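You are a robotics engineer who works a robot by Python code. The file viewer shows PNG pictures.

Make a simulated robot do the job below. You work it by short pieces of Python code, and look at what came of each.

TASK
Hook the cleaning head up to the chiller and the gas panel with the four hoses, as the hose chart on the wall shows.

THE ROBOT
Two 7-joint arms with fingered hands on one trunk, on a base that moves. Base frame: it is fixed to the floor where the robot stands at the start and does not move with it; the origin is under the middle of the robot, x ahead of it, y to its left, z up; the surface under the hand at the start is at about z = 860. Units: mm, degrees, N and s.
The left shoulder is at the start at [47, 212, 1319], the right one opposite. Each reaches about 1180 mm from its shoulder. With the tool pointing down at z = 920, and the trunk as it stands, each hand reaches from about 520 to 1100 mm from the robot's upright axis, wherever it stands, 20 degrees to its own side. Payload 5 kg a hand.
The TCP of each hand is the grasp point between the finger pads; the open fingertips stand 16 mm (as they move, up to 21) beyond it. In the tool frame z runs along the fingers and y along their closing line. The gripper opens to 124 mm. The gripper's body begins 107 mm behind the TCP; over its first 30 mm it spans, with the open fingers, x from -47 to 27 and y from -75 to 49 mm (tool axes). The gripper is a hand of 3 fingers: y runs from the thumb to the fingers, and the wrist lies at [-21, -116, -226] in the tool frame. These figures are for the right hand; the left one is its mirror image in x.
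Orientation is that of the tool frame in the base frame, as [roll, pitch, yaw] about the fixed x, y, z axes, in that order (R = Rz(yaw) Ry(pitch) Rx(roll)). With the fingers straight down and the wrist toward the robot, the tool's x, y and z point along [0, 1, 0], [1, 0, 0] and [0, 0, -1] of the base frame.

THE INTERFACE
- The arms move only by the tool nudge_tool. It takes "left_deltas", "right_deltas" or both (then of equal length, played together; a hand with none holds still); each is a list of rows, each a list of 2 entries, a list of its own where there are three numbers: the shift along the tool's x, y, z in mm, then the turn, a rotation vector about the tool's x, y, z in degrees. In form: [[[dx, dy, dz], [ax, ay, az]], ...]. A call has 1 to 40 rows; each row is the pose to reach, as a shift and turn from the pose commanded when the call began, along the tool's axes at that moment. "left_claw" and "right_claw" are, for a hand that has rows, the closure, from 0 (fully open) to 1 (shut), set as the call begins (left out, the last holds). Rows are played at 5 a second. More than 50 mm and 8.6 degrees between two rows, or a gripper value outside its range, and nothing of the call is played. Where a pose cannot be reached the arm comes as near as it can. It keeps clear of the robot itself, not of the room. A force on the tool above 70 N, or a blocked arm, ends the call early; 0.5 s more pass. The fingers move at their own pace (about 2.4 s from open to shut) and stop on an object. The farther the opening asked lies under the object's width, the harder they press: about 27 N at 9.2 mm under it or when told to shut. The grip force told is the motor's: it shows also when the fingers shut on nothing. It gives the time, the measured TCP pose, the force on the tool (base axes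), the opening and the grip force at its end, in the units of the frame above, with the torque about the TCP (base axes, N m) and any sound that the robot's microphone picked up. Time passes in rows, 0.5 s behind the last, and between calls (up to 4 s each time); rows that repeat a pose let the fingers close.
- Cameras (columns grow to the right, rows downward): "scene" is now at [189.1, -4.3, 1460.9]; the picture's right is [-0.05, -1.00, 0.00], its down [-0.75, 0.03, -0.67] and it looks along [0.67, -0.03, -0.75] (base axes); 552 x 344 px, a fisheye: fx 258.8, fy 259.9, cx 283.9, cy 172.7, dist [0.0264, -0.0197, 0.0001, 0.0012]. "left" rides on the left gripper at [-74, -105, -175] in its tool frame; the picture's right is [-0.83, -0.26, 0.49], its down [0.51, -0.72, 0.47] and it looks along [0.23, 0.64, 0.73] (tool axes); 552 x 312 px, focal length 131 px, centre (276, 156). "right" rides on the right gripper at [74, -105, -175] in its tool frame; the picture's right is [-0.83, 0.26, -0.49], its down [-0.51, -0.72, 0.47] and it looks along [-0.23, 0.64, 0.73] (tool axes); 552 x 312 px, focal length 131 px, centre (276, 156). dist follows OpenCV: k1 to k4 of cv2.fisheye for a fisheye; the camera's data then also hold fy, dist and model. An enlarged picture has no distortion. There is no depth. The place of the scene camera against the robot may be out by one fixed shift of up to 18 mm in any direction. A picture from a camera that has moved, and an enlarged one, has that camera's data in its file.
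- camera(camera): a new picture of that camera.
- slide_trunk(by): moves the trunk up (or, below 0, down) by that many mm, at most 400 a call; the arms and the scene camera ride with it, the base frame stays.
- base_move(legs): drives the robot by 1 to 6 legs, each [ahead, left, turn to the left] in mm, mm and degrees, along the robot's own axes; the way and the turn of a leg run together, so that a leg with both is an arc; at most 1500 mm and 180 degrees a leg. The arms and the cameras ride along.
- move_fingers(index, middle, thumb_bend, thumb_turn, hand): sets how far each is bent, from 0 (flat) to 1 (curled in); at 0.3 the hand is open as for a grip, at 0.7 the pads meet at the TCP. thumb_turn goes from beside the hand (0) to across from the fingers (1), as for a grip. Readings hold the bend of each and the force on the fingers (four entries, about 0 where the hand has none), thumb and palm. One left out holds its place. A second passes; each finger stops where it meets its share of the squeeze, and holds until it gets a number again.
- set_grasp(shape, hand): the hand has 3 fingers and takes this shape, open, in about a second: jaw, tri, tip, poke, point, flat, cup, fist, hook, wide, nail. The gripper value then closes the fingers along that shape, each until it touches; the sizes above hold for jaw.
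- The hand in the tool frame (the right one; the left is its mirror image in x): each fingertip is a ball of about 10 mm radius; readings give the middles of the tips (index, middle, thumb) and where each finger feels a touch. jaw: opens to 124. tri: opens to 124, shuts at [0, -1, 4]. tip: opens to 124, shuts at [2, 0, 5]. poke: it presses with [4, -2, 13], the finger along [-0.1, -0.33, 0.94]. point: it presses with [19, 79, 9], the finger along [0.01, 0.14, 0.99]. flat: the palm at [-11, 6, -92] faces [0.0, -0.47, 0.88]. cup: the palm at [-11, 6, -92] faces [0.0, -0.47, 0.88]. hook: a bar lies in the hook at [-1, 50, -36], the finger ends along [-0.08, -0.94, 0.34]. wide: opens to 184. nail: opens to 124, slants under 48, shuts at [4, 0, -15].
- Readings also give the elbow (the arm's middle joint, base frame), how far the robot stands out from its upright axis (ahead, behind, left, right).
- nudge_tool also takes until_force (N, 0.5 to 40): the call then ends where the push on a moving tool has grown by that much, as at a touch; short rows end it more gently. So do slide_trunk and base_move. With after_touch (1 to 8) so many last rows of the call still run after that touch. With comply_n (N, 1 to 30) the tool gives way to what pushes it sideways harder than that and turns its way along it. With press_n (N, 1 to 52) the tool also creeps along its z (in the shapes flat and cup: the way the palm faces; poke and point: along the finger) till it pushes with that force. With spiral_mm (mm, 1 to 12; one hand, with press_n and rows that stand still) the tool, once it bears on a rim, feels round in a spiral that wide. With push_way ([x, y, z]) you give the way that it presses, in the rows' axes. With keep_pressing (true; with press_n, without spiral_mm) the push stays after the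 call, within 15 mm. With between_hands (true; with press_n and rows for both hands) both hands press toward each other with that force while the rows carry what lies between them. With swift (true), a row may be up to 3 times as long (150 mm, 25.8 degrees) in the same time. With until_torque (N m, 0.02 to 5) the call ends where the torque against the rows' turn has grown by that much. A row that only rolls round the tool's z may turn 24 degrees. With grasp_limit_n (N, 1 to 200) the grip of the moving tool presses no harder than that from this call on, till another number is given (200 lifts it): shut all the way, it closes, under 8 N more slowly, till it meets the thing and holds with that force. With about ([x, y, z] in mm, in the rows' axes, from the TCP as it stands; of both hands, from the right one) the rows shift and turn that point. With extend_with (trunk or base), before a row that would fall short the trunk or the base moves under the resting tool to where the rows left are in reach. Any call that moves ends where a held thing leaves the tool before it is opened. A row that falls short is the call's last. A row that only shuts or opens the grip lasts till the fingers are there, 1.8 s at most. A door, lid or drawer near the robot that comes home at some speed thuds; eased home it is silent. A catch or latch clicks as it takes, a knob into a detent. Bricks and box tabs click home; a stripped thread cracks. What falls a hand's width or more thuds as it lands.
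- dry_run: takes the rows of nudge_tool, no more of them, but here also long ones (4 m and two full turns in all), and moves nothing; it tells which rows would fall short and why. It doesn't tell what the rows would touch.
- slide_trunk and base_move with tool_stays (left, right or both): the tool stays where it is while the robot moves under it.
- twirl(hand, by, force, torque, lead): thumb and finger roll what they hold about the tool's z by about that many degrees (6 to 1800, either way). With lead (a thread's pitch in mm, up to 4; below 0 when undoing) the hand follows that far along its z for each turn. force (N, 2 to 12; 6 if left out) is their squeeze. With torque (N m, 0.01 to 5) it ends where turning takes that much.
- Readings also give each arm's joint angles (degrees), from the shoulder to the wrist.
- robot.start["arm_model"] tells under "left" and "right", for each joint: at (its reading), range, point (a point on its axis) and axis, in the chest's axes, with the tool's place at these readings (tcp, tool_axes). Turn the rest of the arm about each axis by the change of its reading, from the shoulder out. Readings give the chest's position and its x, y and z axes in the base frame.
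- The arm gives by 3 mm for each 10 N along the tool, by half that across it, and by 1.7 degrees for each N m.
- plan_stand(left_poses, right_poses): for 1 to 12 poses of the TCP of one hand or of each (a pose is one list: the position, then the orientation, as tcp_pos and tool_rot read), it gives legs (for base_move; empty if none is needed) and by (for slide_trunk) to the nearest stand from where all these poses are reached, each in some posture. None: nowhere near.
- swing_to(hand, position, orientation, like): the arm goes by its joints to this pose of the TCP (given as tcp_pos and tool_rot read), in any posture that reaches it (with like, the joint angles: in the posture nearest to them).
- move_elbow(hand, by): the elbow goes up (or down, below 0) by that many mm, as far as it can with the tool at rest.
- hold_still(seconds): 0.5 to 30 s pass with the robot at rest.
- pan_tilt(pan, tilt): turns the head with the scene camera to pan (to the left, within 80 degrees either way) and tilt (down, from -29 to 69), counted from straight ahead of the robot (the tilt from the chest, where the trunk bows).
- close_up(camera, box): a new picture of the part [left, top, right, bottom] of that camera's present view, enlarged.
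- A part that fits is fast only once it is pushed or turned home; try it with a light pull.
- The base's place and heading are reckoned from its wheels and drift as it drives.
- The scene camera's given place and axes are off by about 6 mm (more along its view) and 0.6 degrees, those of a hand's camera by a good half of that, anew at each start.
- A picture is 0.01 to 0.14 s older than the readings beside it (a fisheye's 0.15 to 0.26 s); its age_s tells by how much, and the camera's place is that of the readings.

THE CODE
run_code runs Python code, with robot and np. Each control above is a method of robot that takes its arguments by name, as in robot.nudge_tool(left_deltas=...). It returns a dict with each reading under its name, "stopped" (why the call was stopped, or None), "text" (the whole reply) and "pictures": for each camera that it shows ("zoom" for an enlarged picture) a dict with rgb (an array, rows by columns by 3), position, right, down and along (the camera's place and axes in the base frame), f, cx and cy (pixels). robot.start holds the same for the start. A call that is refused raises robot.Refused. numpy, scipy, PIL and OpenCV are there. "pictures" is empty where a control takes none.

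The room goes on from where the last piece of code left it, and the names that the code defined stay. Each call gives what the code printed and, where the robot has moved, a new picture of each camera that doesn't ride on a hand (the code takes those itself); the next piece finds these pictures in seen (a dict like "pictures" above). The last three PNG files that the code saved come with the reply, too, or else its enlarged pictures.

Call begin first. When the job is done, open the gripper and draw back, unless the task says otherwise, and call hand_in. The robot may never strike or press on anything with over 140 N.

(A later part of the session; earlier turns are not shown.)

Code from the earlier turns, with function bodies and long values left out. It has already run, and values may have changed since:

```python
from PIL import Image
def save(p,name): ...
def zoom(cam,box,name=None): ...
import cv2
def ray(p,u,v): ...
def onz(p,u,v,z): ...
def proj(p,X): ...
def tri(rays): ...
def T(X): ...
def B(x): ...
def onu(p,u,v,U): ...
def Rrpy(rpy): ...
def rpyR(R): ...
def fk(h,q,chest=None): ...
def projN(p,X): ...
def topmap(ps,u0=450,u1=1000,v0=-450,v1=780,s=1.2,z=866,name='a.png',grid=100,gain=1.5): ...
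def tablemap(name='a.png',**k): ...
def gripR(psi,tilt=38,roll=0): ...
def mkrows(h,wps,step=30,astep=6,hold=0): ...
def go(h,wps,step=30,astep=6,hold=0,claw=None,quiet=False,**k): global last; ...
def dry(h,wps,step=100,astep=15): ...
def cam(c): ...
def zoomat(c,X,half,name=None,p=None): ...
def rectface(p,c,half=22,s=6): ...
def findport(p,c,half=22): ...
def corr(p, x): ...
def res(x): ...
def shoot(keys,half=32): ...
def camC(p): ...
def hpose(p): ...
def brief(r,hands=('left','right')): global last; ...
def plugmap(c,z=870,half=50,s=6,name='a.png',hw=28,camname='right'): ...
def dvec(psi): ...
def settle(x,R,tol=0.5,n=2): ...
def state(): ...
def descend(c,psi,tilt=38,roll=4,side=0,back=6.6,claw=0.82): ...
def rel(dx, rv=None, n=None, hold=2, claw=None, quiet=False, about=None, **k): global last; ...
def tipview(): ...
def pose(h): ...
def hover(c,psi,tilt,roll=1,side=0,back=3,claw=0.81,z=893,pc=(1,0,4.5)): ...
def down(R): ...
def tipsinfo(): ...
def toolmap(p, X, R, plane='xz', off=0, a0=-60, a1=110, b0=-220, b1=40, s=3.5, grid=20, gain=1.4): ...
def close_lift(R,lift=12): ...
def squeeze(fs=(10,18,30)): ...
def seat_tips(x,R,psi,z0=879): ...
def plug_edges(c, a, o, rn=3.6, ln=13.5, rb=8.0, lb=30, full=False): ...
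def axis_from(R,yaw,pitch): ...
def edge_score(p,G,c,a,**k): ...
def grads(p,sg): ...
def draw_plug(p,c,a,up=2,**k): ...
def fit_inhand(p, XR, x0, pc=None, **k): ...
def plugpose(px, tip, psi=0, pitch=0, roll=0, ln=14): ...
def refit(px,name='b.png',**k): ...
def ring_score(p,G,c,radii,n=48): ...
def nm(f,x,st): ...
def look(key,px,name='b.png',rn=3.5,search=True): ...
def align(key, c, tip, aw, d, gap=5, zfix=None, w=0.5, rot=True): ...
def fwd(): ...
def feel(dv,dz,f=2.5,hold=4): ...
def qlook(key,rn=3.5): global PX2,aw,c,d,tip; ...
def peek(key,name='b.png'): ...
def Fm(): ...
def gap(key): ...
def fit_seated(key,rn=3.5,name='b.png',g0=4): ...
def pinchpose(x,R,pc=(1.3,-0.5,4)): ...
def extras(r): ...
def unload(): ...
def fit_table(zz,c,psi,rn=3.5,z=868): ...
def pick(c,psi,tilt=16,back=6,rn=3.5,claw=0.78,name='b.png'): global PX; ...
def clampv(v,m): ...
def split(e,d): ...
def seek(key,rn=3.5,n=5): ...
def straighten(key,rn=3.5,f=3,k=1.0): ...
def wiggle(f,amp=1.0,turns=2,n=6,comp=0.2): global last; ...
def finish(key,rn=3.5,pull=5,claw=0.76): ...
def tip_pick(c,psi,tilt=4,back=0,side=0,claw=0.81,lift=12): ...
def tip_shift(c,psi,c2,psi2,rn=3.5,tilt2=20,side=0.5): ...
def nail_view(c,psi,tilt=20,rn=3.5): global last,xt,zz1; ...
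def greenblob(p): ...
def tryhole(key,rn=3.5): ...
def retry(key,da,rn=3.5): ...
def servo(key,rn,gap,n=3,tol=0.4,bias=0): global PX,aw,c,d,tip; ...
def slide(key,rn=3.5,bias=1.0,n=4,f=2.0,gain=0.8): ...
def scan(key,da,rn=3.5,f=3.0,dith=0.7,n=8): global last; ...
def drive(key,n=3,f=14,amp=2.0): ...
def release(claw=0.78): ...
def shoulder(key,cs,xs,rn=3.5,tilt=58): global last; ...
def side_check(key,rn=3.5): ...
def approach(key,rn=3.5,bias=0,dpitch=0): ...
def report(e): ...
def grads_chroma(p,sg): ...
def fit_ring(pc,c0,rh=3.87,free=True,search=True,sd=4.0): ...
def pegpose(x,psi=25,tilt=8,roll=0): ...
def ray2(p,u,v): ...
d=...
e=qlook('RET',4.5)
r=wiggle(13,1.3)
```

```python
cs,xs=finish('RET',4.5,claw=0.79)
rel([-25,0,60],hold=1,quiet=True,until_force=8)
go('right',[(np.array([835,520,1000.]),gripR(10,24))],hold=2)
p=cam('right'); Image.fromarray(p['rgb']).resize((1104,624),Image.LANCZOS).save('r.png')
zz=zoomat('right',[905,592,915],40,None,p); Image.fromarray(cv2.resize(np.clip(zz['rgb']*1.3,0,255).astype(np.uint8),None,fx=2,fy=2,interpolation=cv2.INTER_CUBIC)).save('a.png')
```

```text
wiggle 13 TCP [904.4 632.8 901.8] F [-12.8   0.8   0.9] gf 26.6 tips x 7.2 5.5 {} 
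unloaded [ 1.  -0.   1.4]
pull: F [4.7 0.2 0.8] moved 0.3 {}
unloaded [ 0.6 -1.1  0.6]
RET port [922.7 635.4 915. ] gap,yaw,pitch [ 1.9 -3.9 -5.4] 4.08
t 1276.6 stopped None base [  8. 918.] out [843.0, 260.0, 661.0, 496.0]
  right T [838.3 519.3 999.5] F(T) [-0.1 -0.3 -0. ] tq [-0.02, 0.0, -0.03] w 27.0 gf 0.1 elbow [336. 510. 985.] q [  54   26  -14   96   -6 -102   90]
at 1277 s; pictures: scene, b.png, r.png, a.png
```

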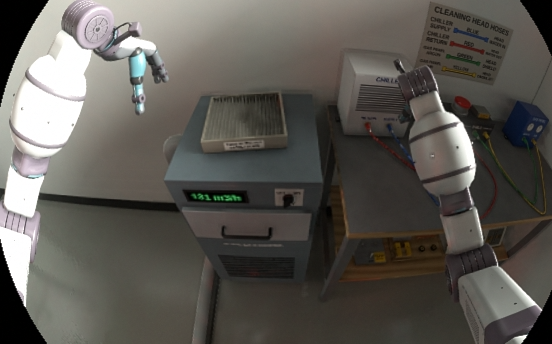

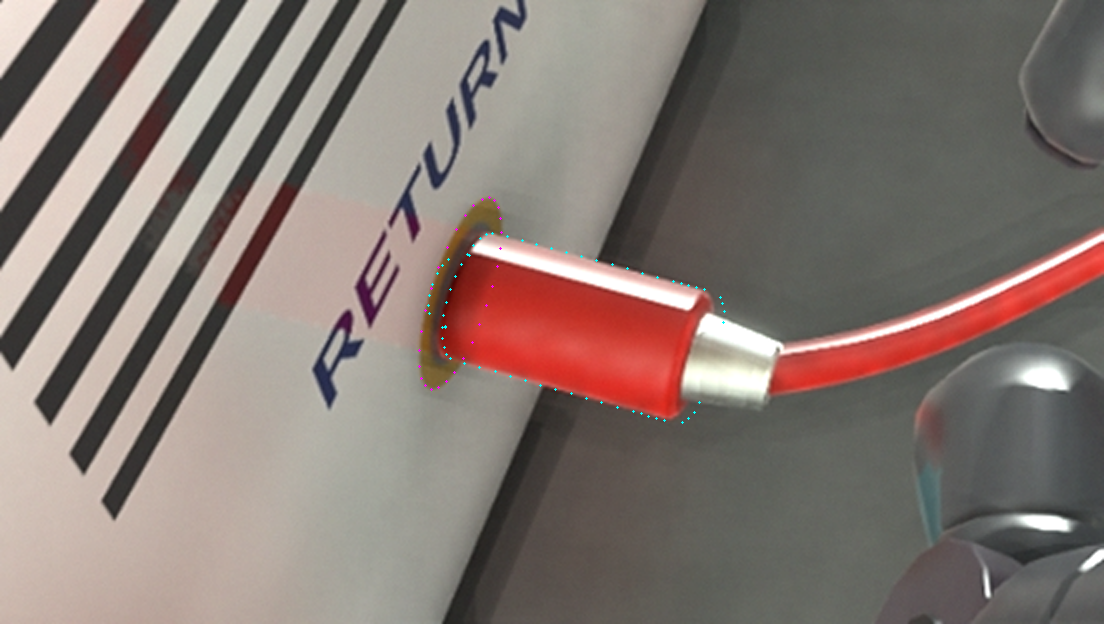

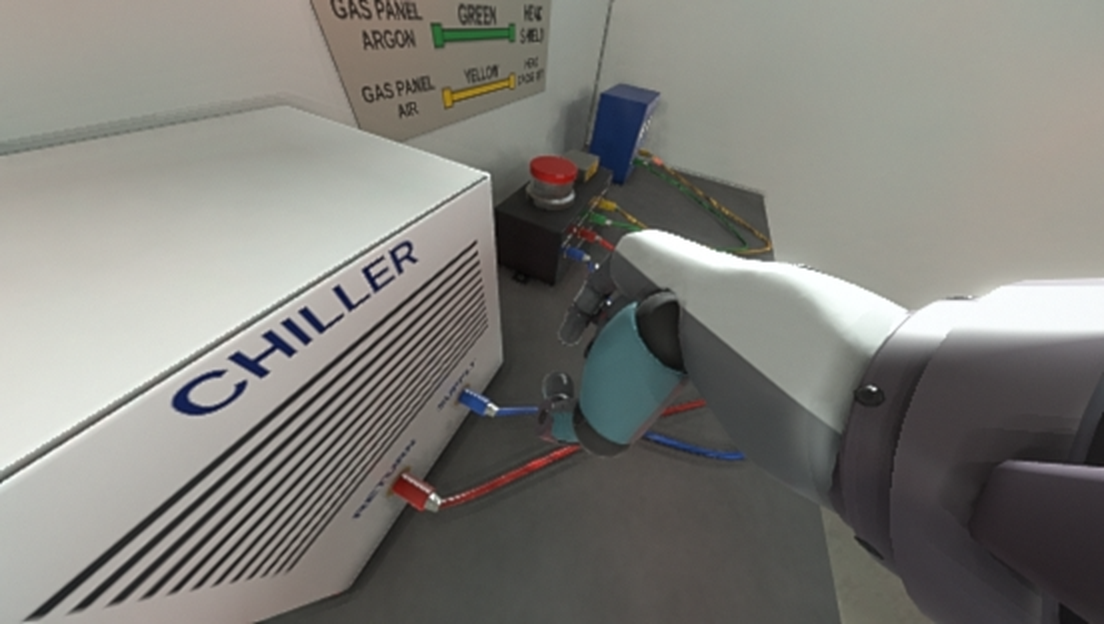

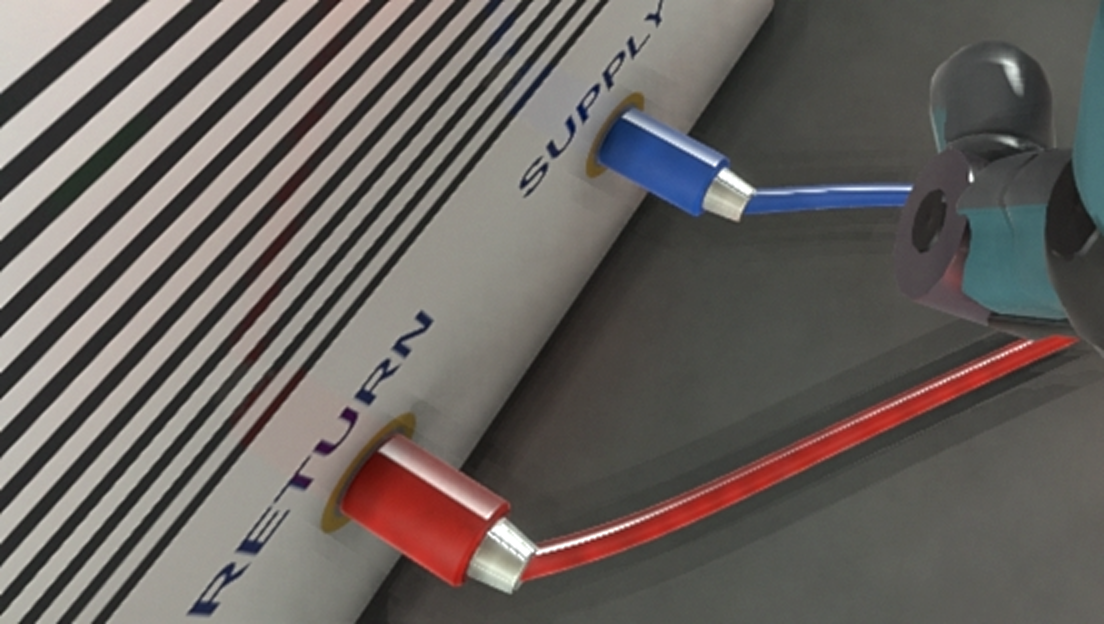

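```python
go('right',[(np.array([790,520,1030.]),gripR(10,22))],hold=1,quiet=True)
r=robot.base_move(legs=[[0,-450,0]]); last=r; brief(r,('right',))
go('right',[(np.array([868,55,1000.]),gripR(5,20))],hold=2,until_force=6)
p=cam('right'); print(T(p['position']).round())
Image.fromarray(p['rgb']).resize((1104,624),Image.LANCZOS).save('r.png')
for nm_,v in (('a.png',235),('b.png',105)):
    zz=zoomat('right',[905,v,915],32,None,p); Image.fromarray(cv2.resize(np.clip(zz['rgb']*1.5,0,255).astype(np.uint8),None,fx=2,fy=2,interpolation=cv2.INTER_CUBIC)).save(nm_)
```

```text
t 1282.0 stopped None base [ 15. 464.] out [801.0, 260.0, 660.0, 511.0]
  right T [ 795.6   60.5 1030. ] F(T) [ 0.2 -0.  -0.1] tq [0.03, -0.03, 0.0] w 27.0 gf 0.0 elbow [326.  40. 979.] q [  52   27  -12  104   -5 -109   88]
t 1285.7 stopped None base [ 15. 464.] out [863.0, 260.0, 661.0, 492.0]
  right T [ 867.3   57.  1001.2] F(T) [0.1 0.2 0.2] tq [0.02, -0.01, -0.02] w 27.0 gf 0.0 elbow [ 373.   70. 1005.] q [  59   23  -15   88   -9 -105   91]
[ 866.  162. 1190.]
at 1286 s; pictures: scene, r.png, a.png, b.png
```

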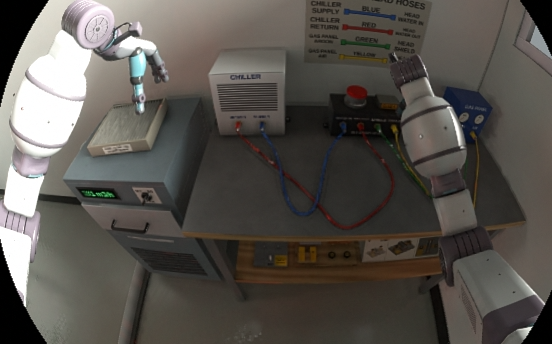

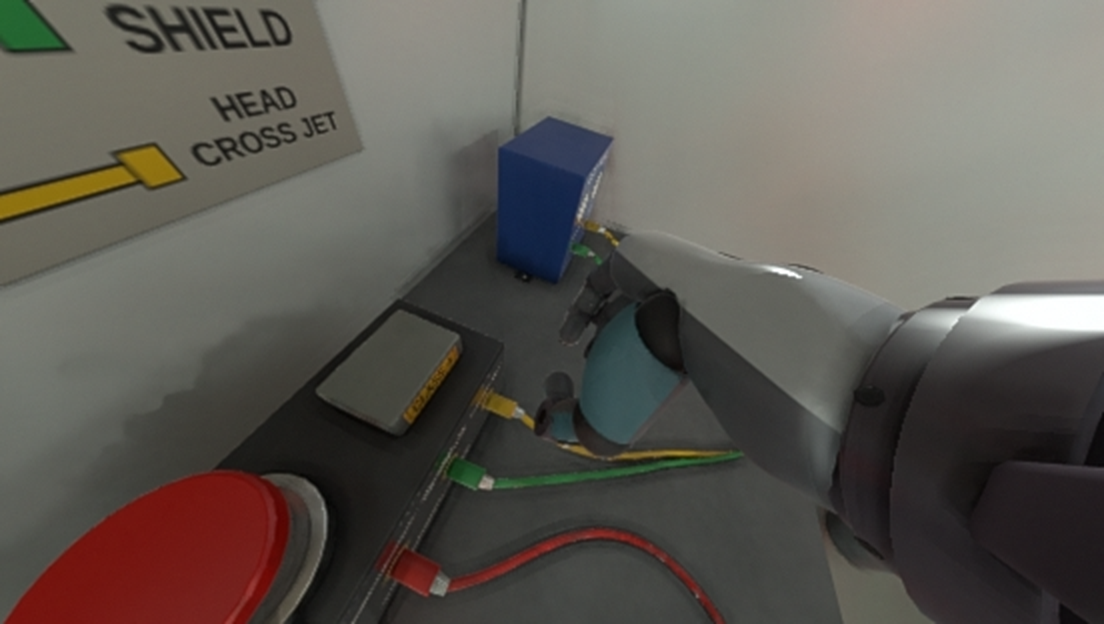

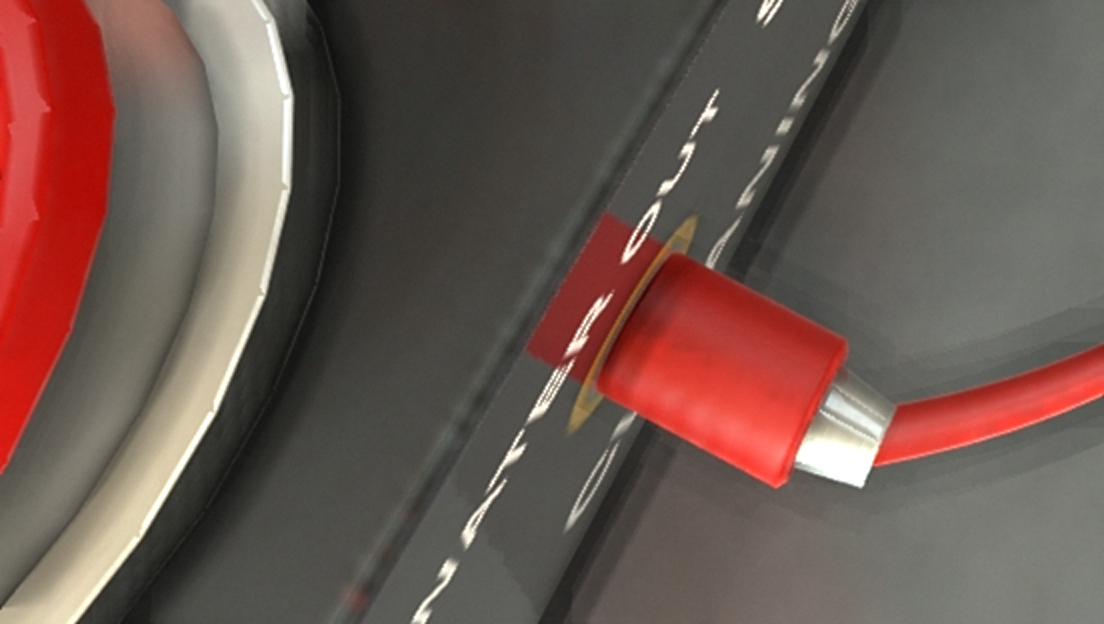

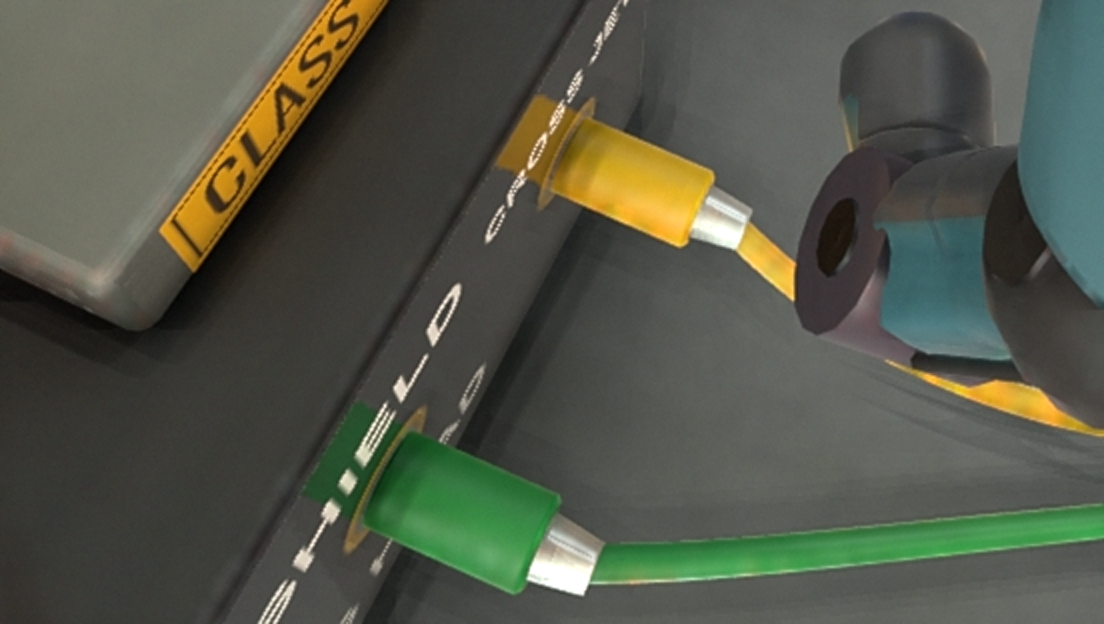

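```python
go('right',[(np.array([865,200,1000.]),gripR(10,20))],hold=2,until_force=6)
p=cam('right'); zz=zoomat('right',[905,268,915],26,None,p); Image.fromarray(cv2.resize(np.clip(zz['rgb']*1.5,0,255).astype(np.uint8),None,fx=2,fy=2,interpolation=cv2.INTER_CUBIC)).save('a.png')
go('right',[(np.array([850,55,1010.]),gripR(5,20))],hold=1,quiet=True)
r=robot.base_move(legs=[[0,-240,0]]); last=r; brief(r,('right',))
go('right',[(np.array([862,-255,1005.]),gripR(3,20))],hold=2,until_force=6)
p=cam('right'); print(T(p['position']).round())
Image.fromarray(p['rgb']).resize((1104,624),Image.LANCZOS).save('r.png')
zz=zoomat('right',[905,-255,915],32,None,p); Image.fromarray(cv2.resize(np.clip(zz['rgb']*1.5,0,255).astype(np.uint8),None,fx=2,fy=2,interpolation=cv2.INTER_CUBIC)).save('b.png')
```

```text
t 1292.1 stopped None base [ 15. 464.] out [867.0, 260.0, 661.0, 411.0]
  right T [ 865.2  198.2 1000.6] F(T) [-0.1  0.4  0.2] tq [0.01, -0.01, -0.01] w 27.0 gf 0.1 elbow [394. 142. 992.] q [  60   16  -22   90  -13 -110   93]
t 1297.2 stopped None base [ 15. 221.] out [850.0, 260.0, 660.0, 490.0]
  right T [ 856.2 -188.3 1009.5] F(T) [0.4 0.3 0.4] tq [0.05, 0.01, -0.03] w 27.0 gf 0.1 elbow [ 373. -172.  995.] q [  58   23  -14   91  -10 -106   90]
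t 1300.4 stopped None base [ 15. 221.] out [857.0, 260.0, 661.0, 557.0]
  right T [ 861.3 -254.2 1004.7] F(T) [-0.2  0.   0. ] tq [-0.01, 0.01, 0.0] w 27.0 gf 0.0 elbow [ 366. -195. 1009.] q [  58   26  -11   87   -8 -103   88]
[ 864. -150. 1194.]
at 1300 s; pictures: scene, a.png, r.png, b.png
```

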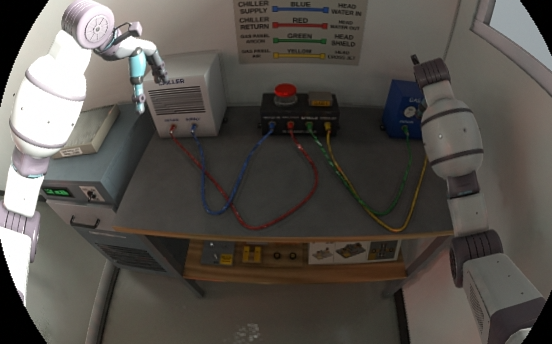

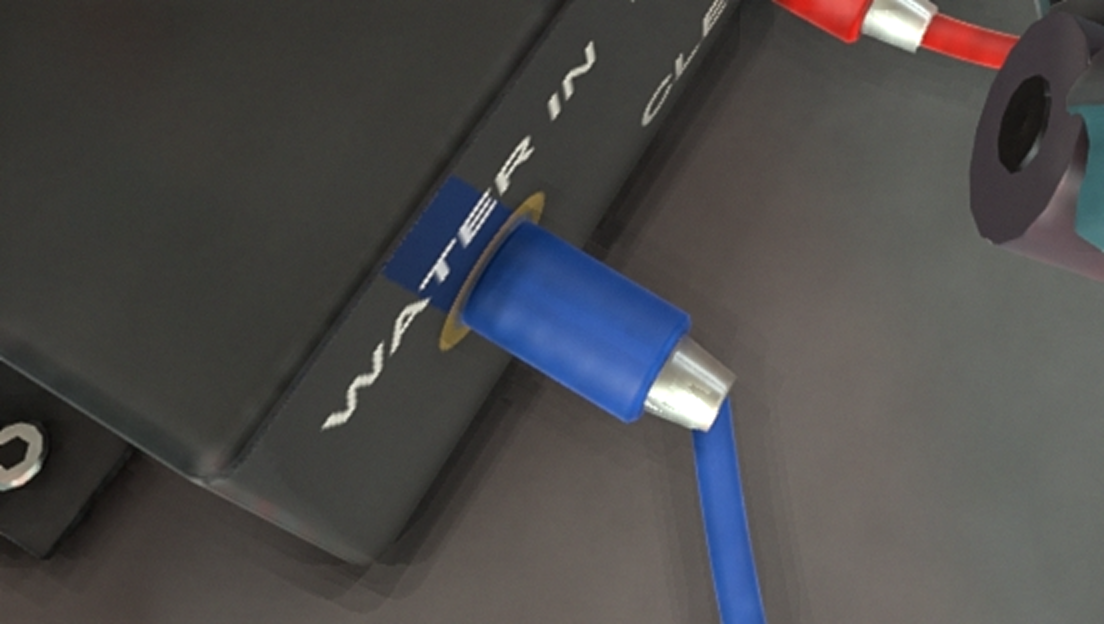

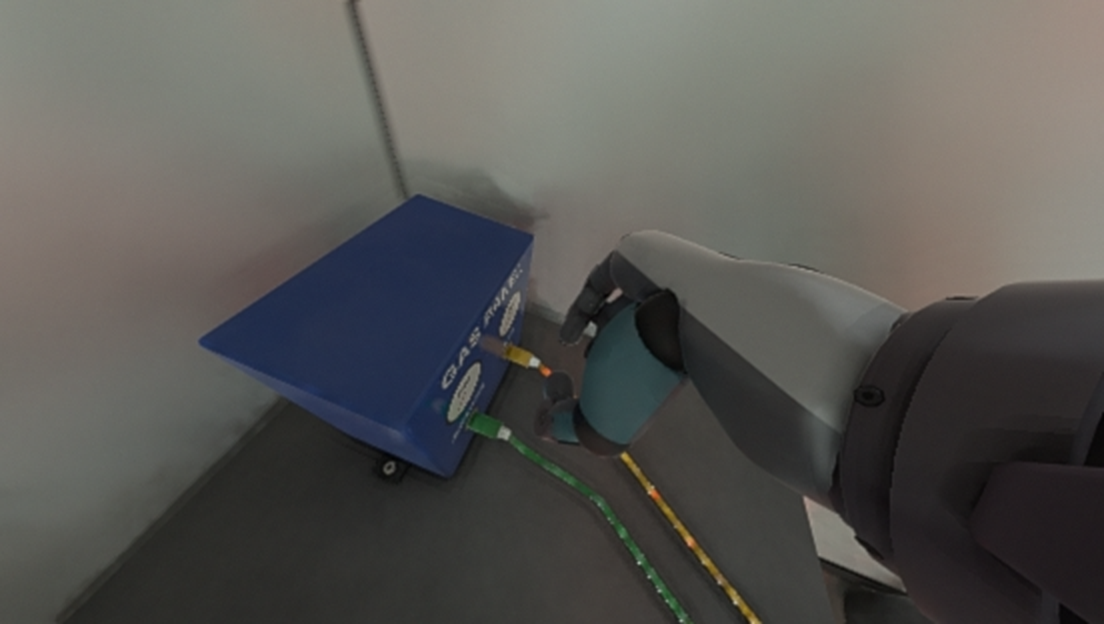

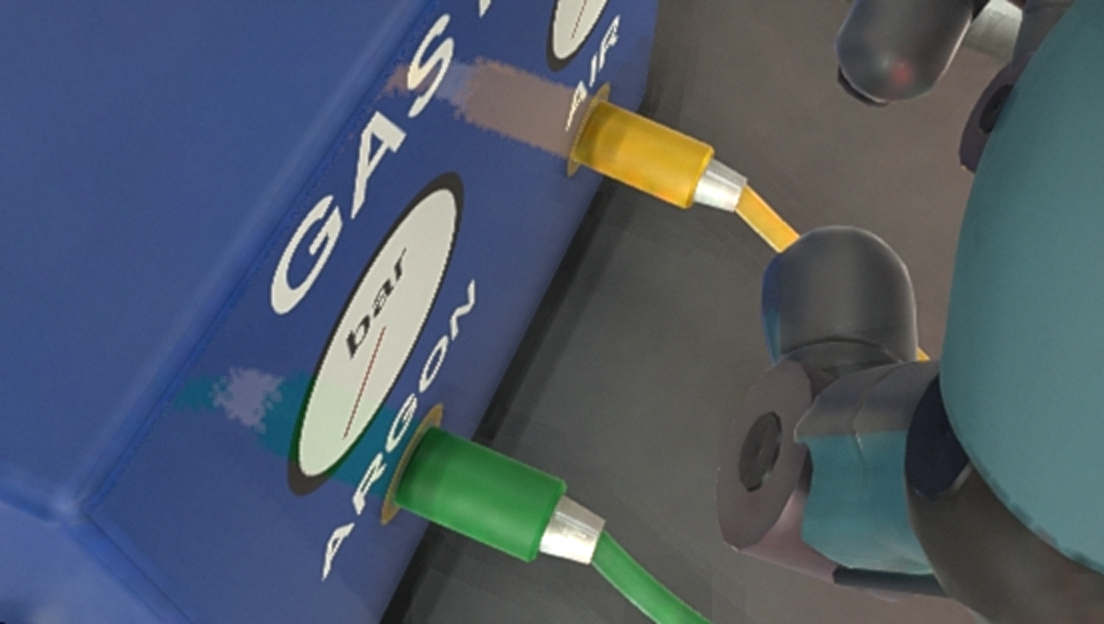

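```python
go('right',[(np.array([800,-220,1050.]),gripR(10,22)),(np.array([660,-170,1110.]),gripR(35,25))],hold=1)
r=robot.base_move(legs=[[0,120,0]]); last=r
last=robot.set_grasp(shape='jaw',hand='right')
r=rel([0,0,0],hold=10,claw=0.0,grasp_limit_n=200,quiet=True)
last=robot.hold_still(seconds=5); brief(last,('right','left')); print(extras(last))
s=cam('scene')
zz=zoom('scene',[120,0,470,260]); Image.fromarray(cv2.resize(np.clip(zz['rgb']*1.6,0,255).astype(np.uint8),None,fx=2.4,fy=2.4,interpolation=cv2.INTER_CUBIC)).save('b.png')
tablemap()
```

```text
t 1303.1 stopped None base [ 15. 221.] out [801.0, 260.0, 661.0, 572.0]
  right T [ 660.3 -168.4 1109.6] F(T) [-0.2 -0.4  0.7] tq [0.02, 0.02, 0.01] w 27.0 gf 0.1 elbow [ 246. -264.  963.] q [  40   34    4  129   17 -111   70]
t 1314.0 stopped None base [ 14. 338.] out [801.0, 260.0, 661.0, 572.0]
  right T [ 657.6  -48.3 1109.2] F(T) [-0.  -0.1  0. ] tq [0.03, -0.01, 0.0] w 116.0 gf 0.1 elbow [ 244. -145.  969.] q [  40   34    4  129   17 -111   70]
  left T [ 715.9  665.4 1179.3] F(T) [ 0.  -0.1  0. ] tq [-0.02, -0.01, 0.01] w 123.8 gf 0.0 elbow [ 325.  907. 1137.] q [  69   49  -24  114   51 -100   34]
{}
at 1320 s; pictures: scene, b.png, a.png
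```

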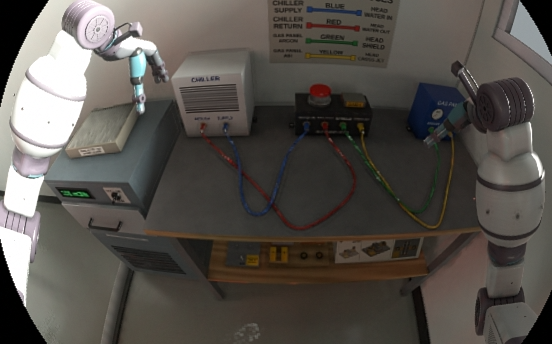

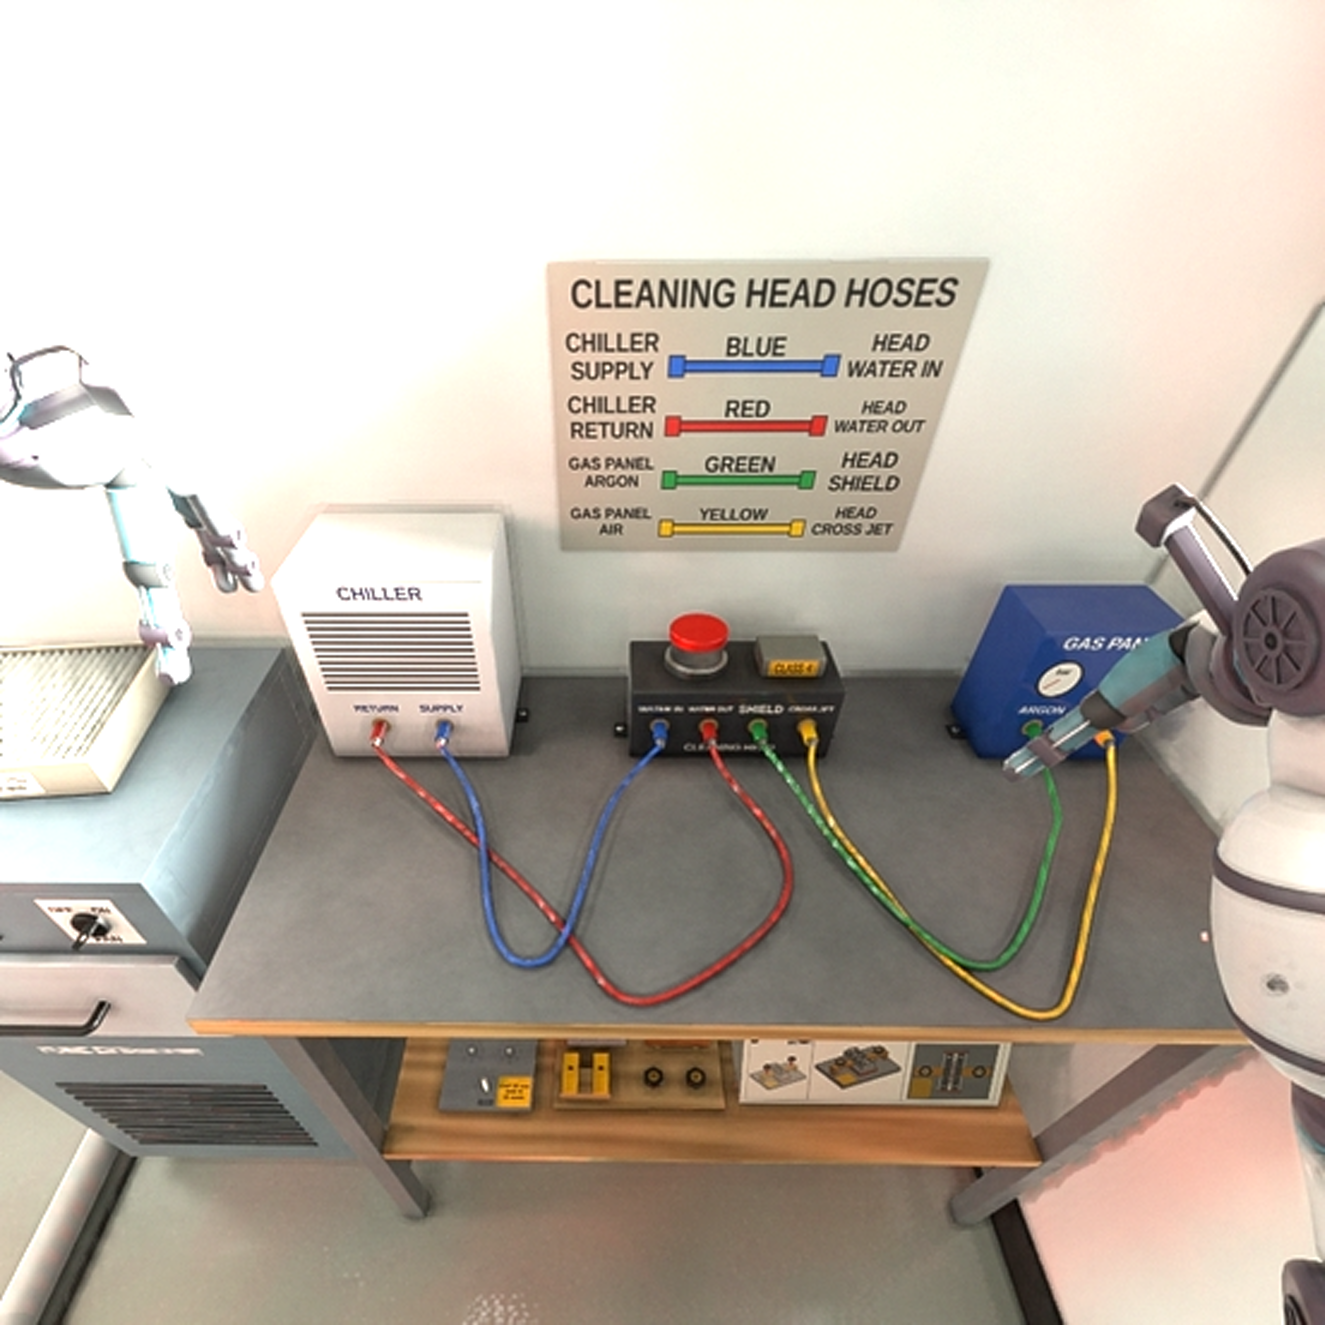

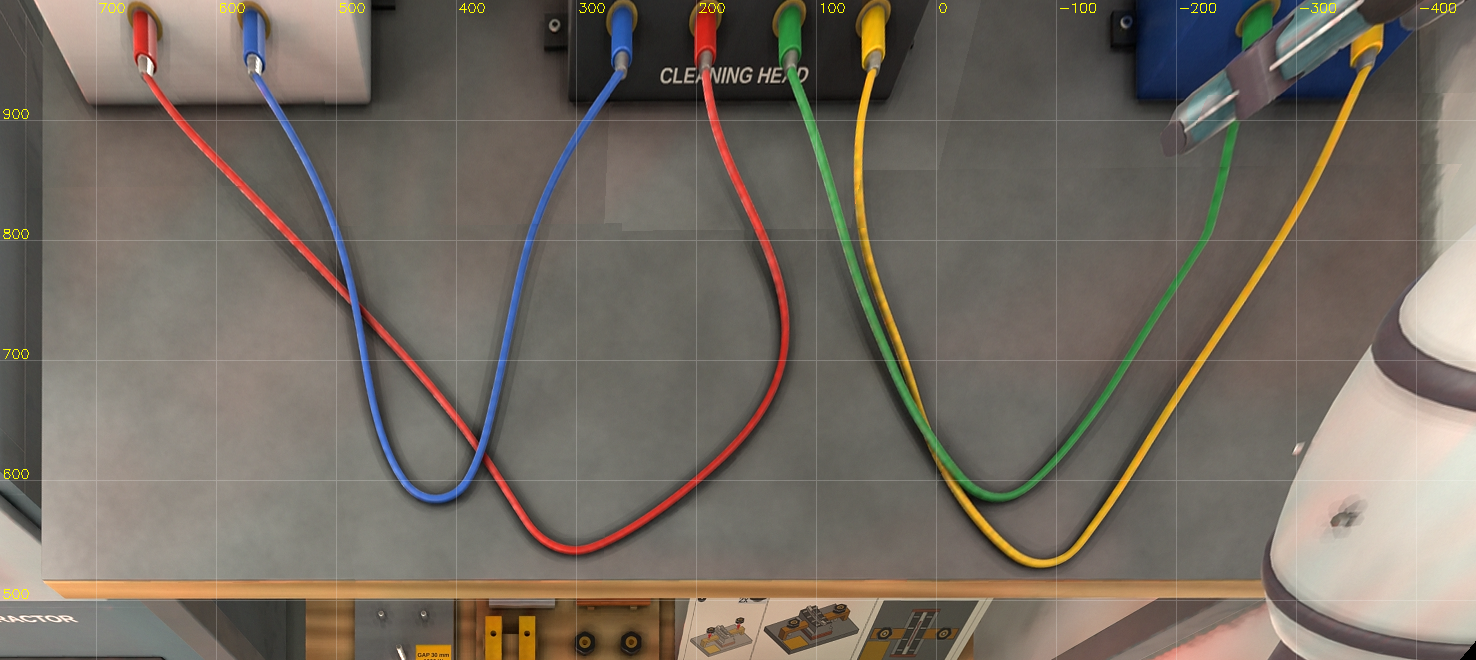

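Request:
hand_in()

```text
Handed in.
```

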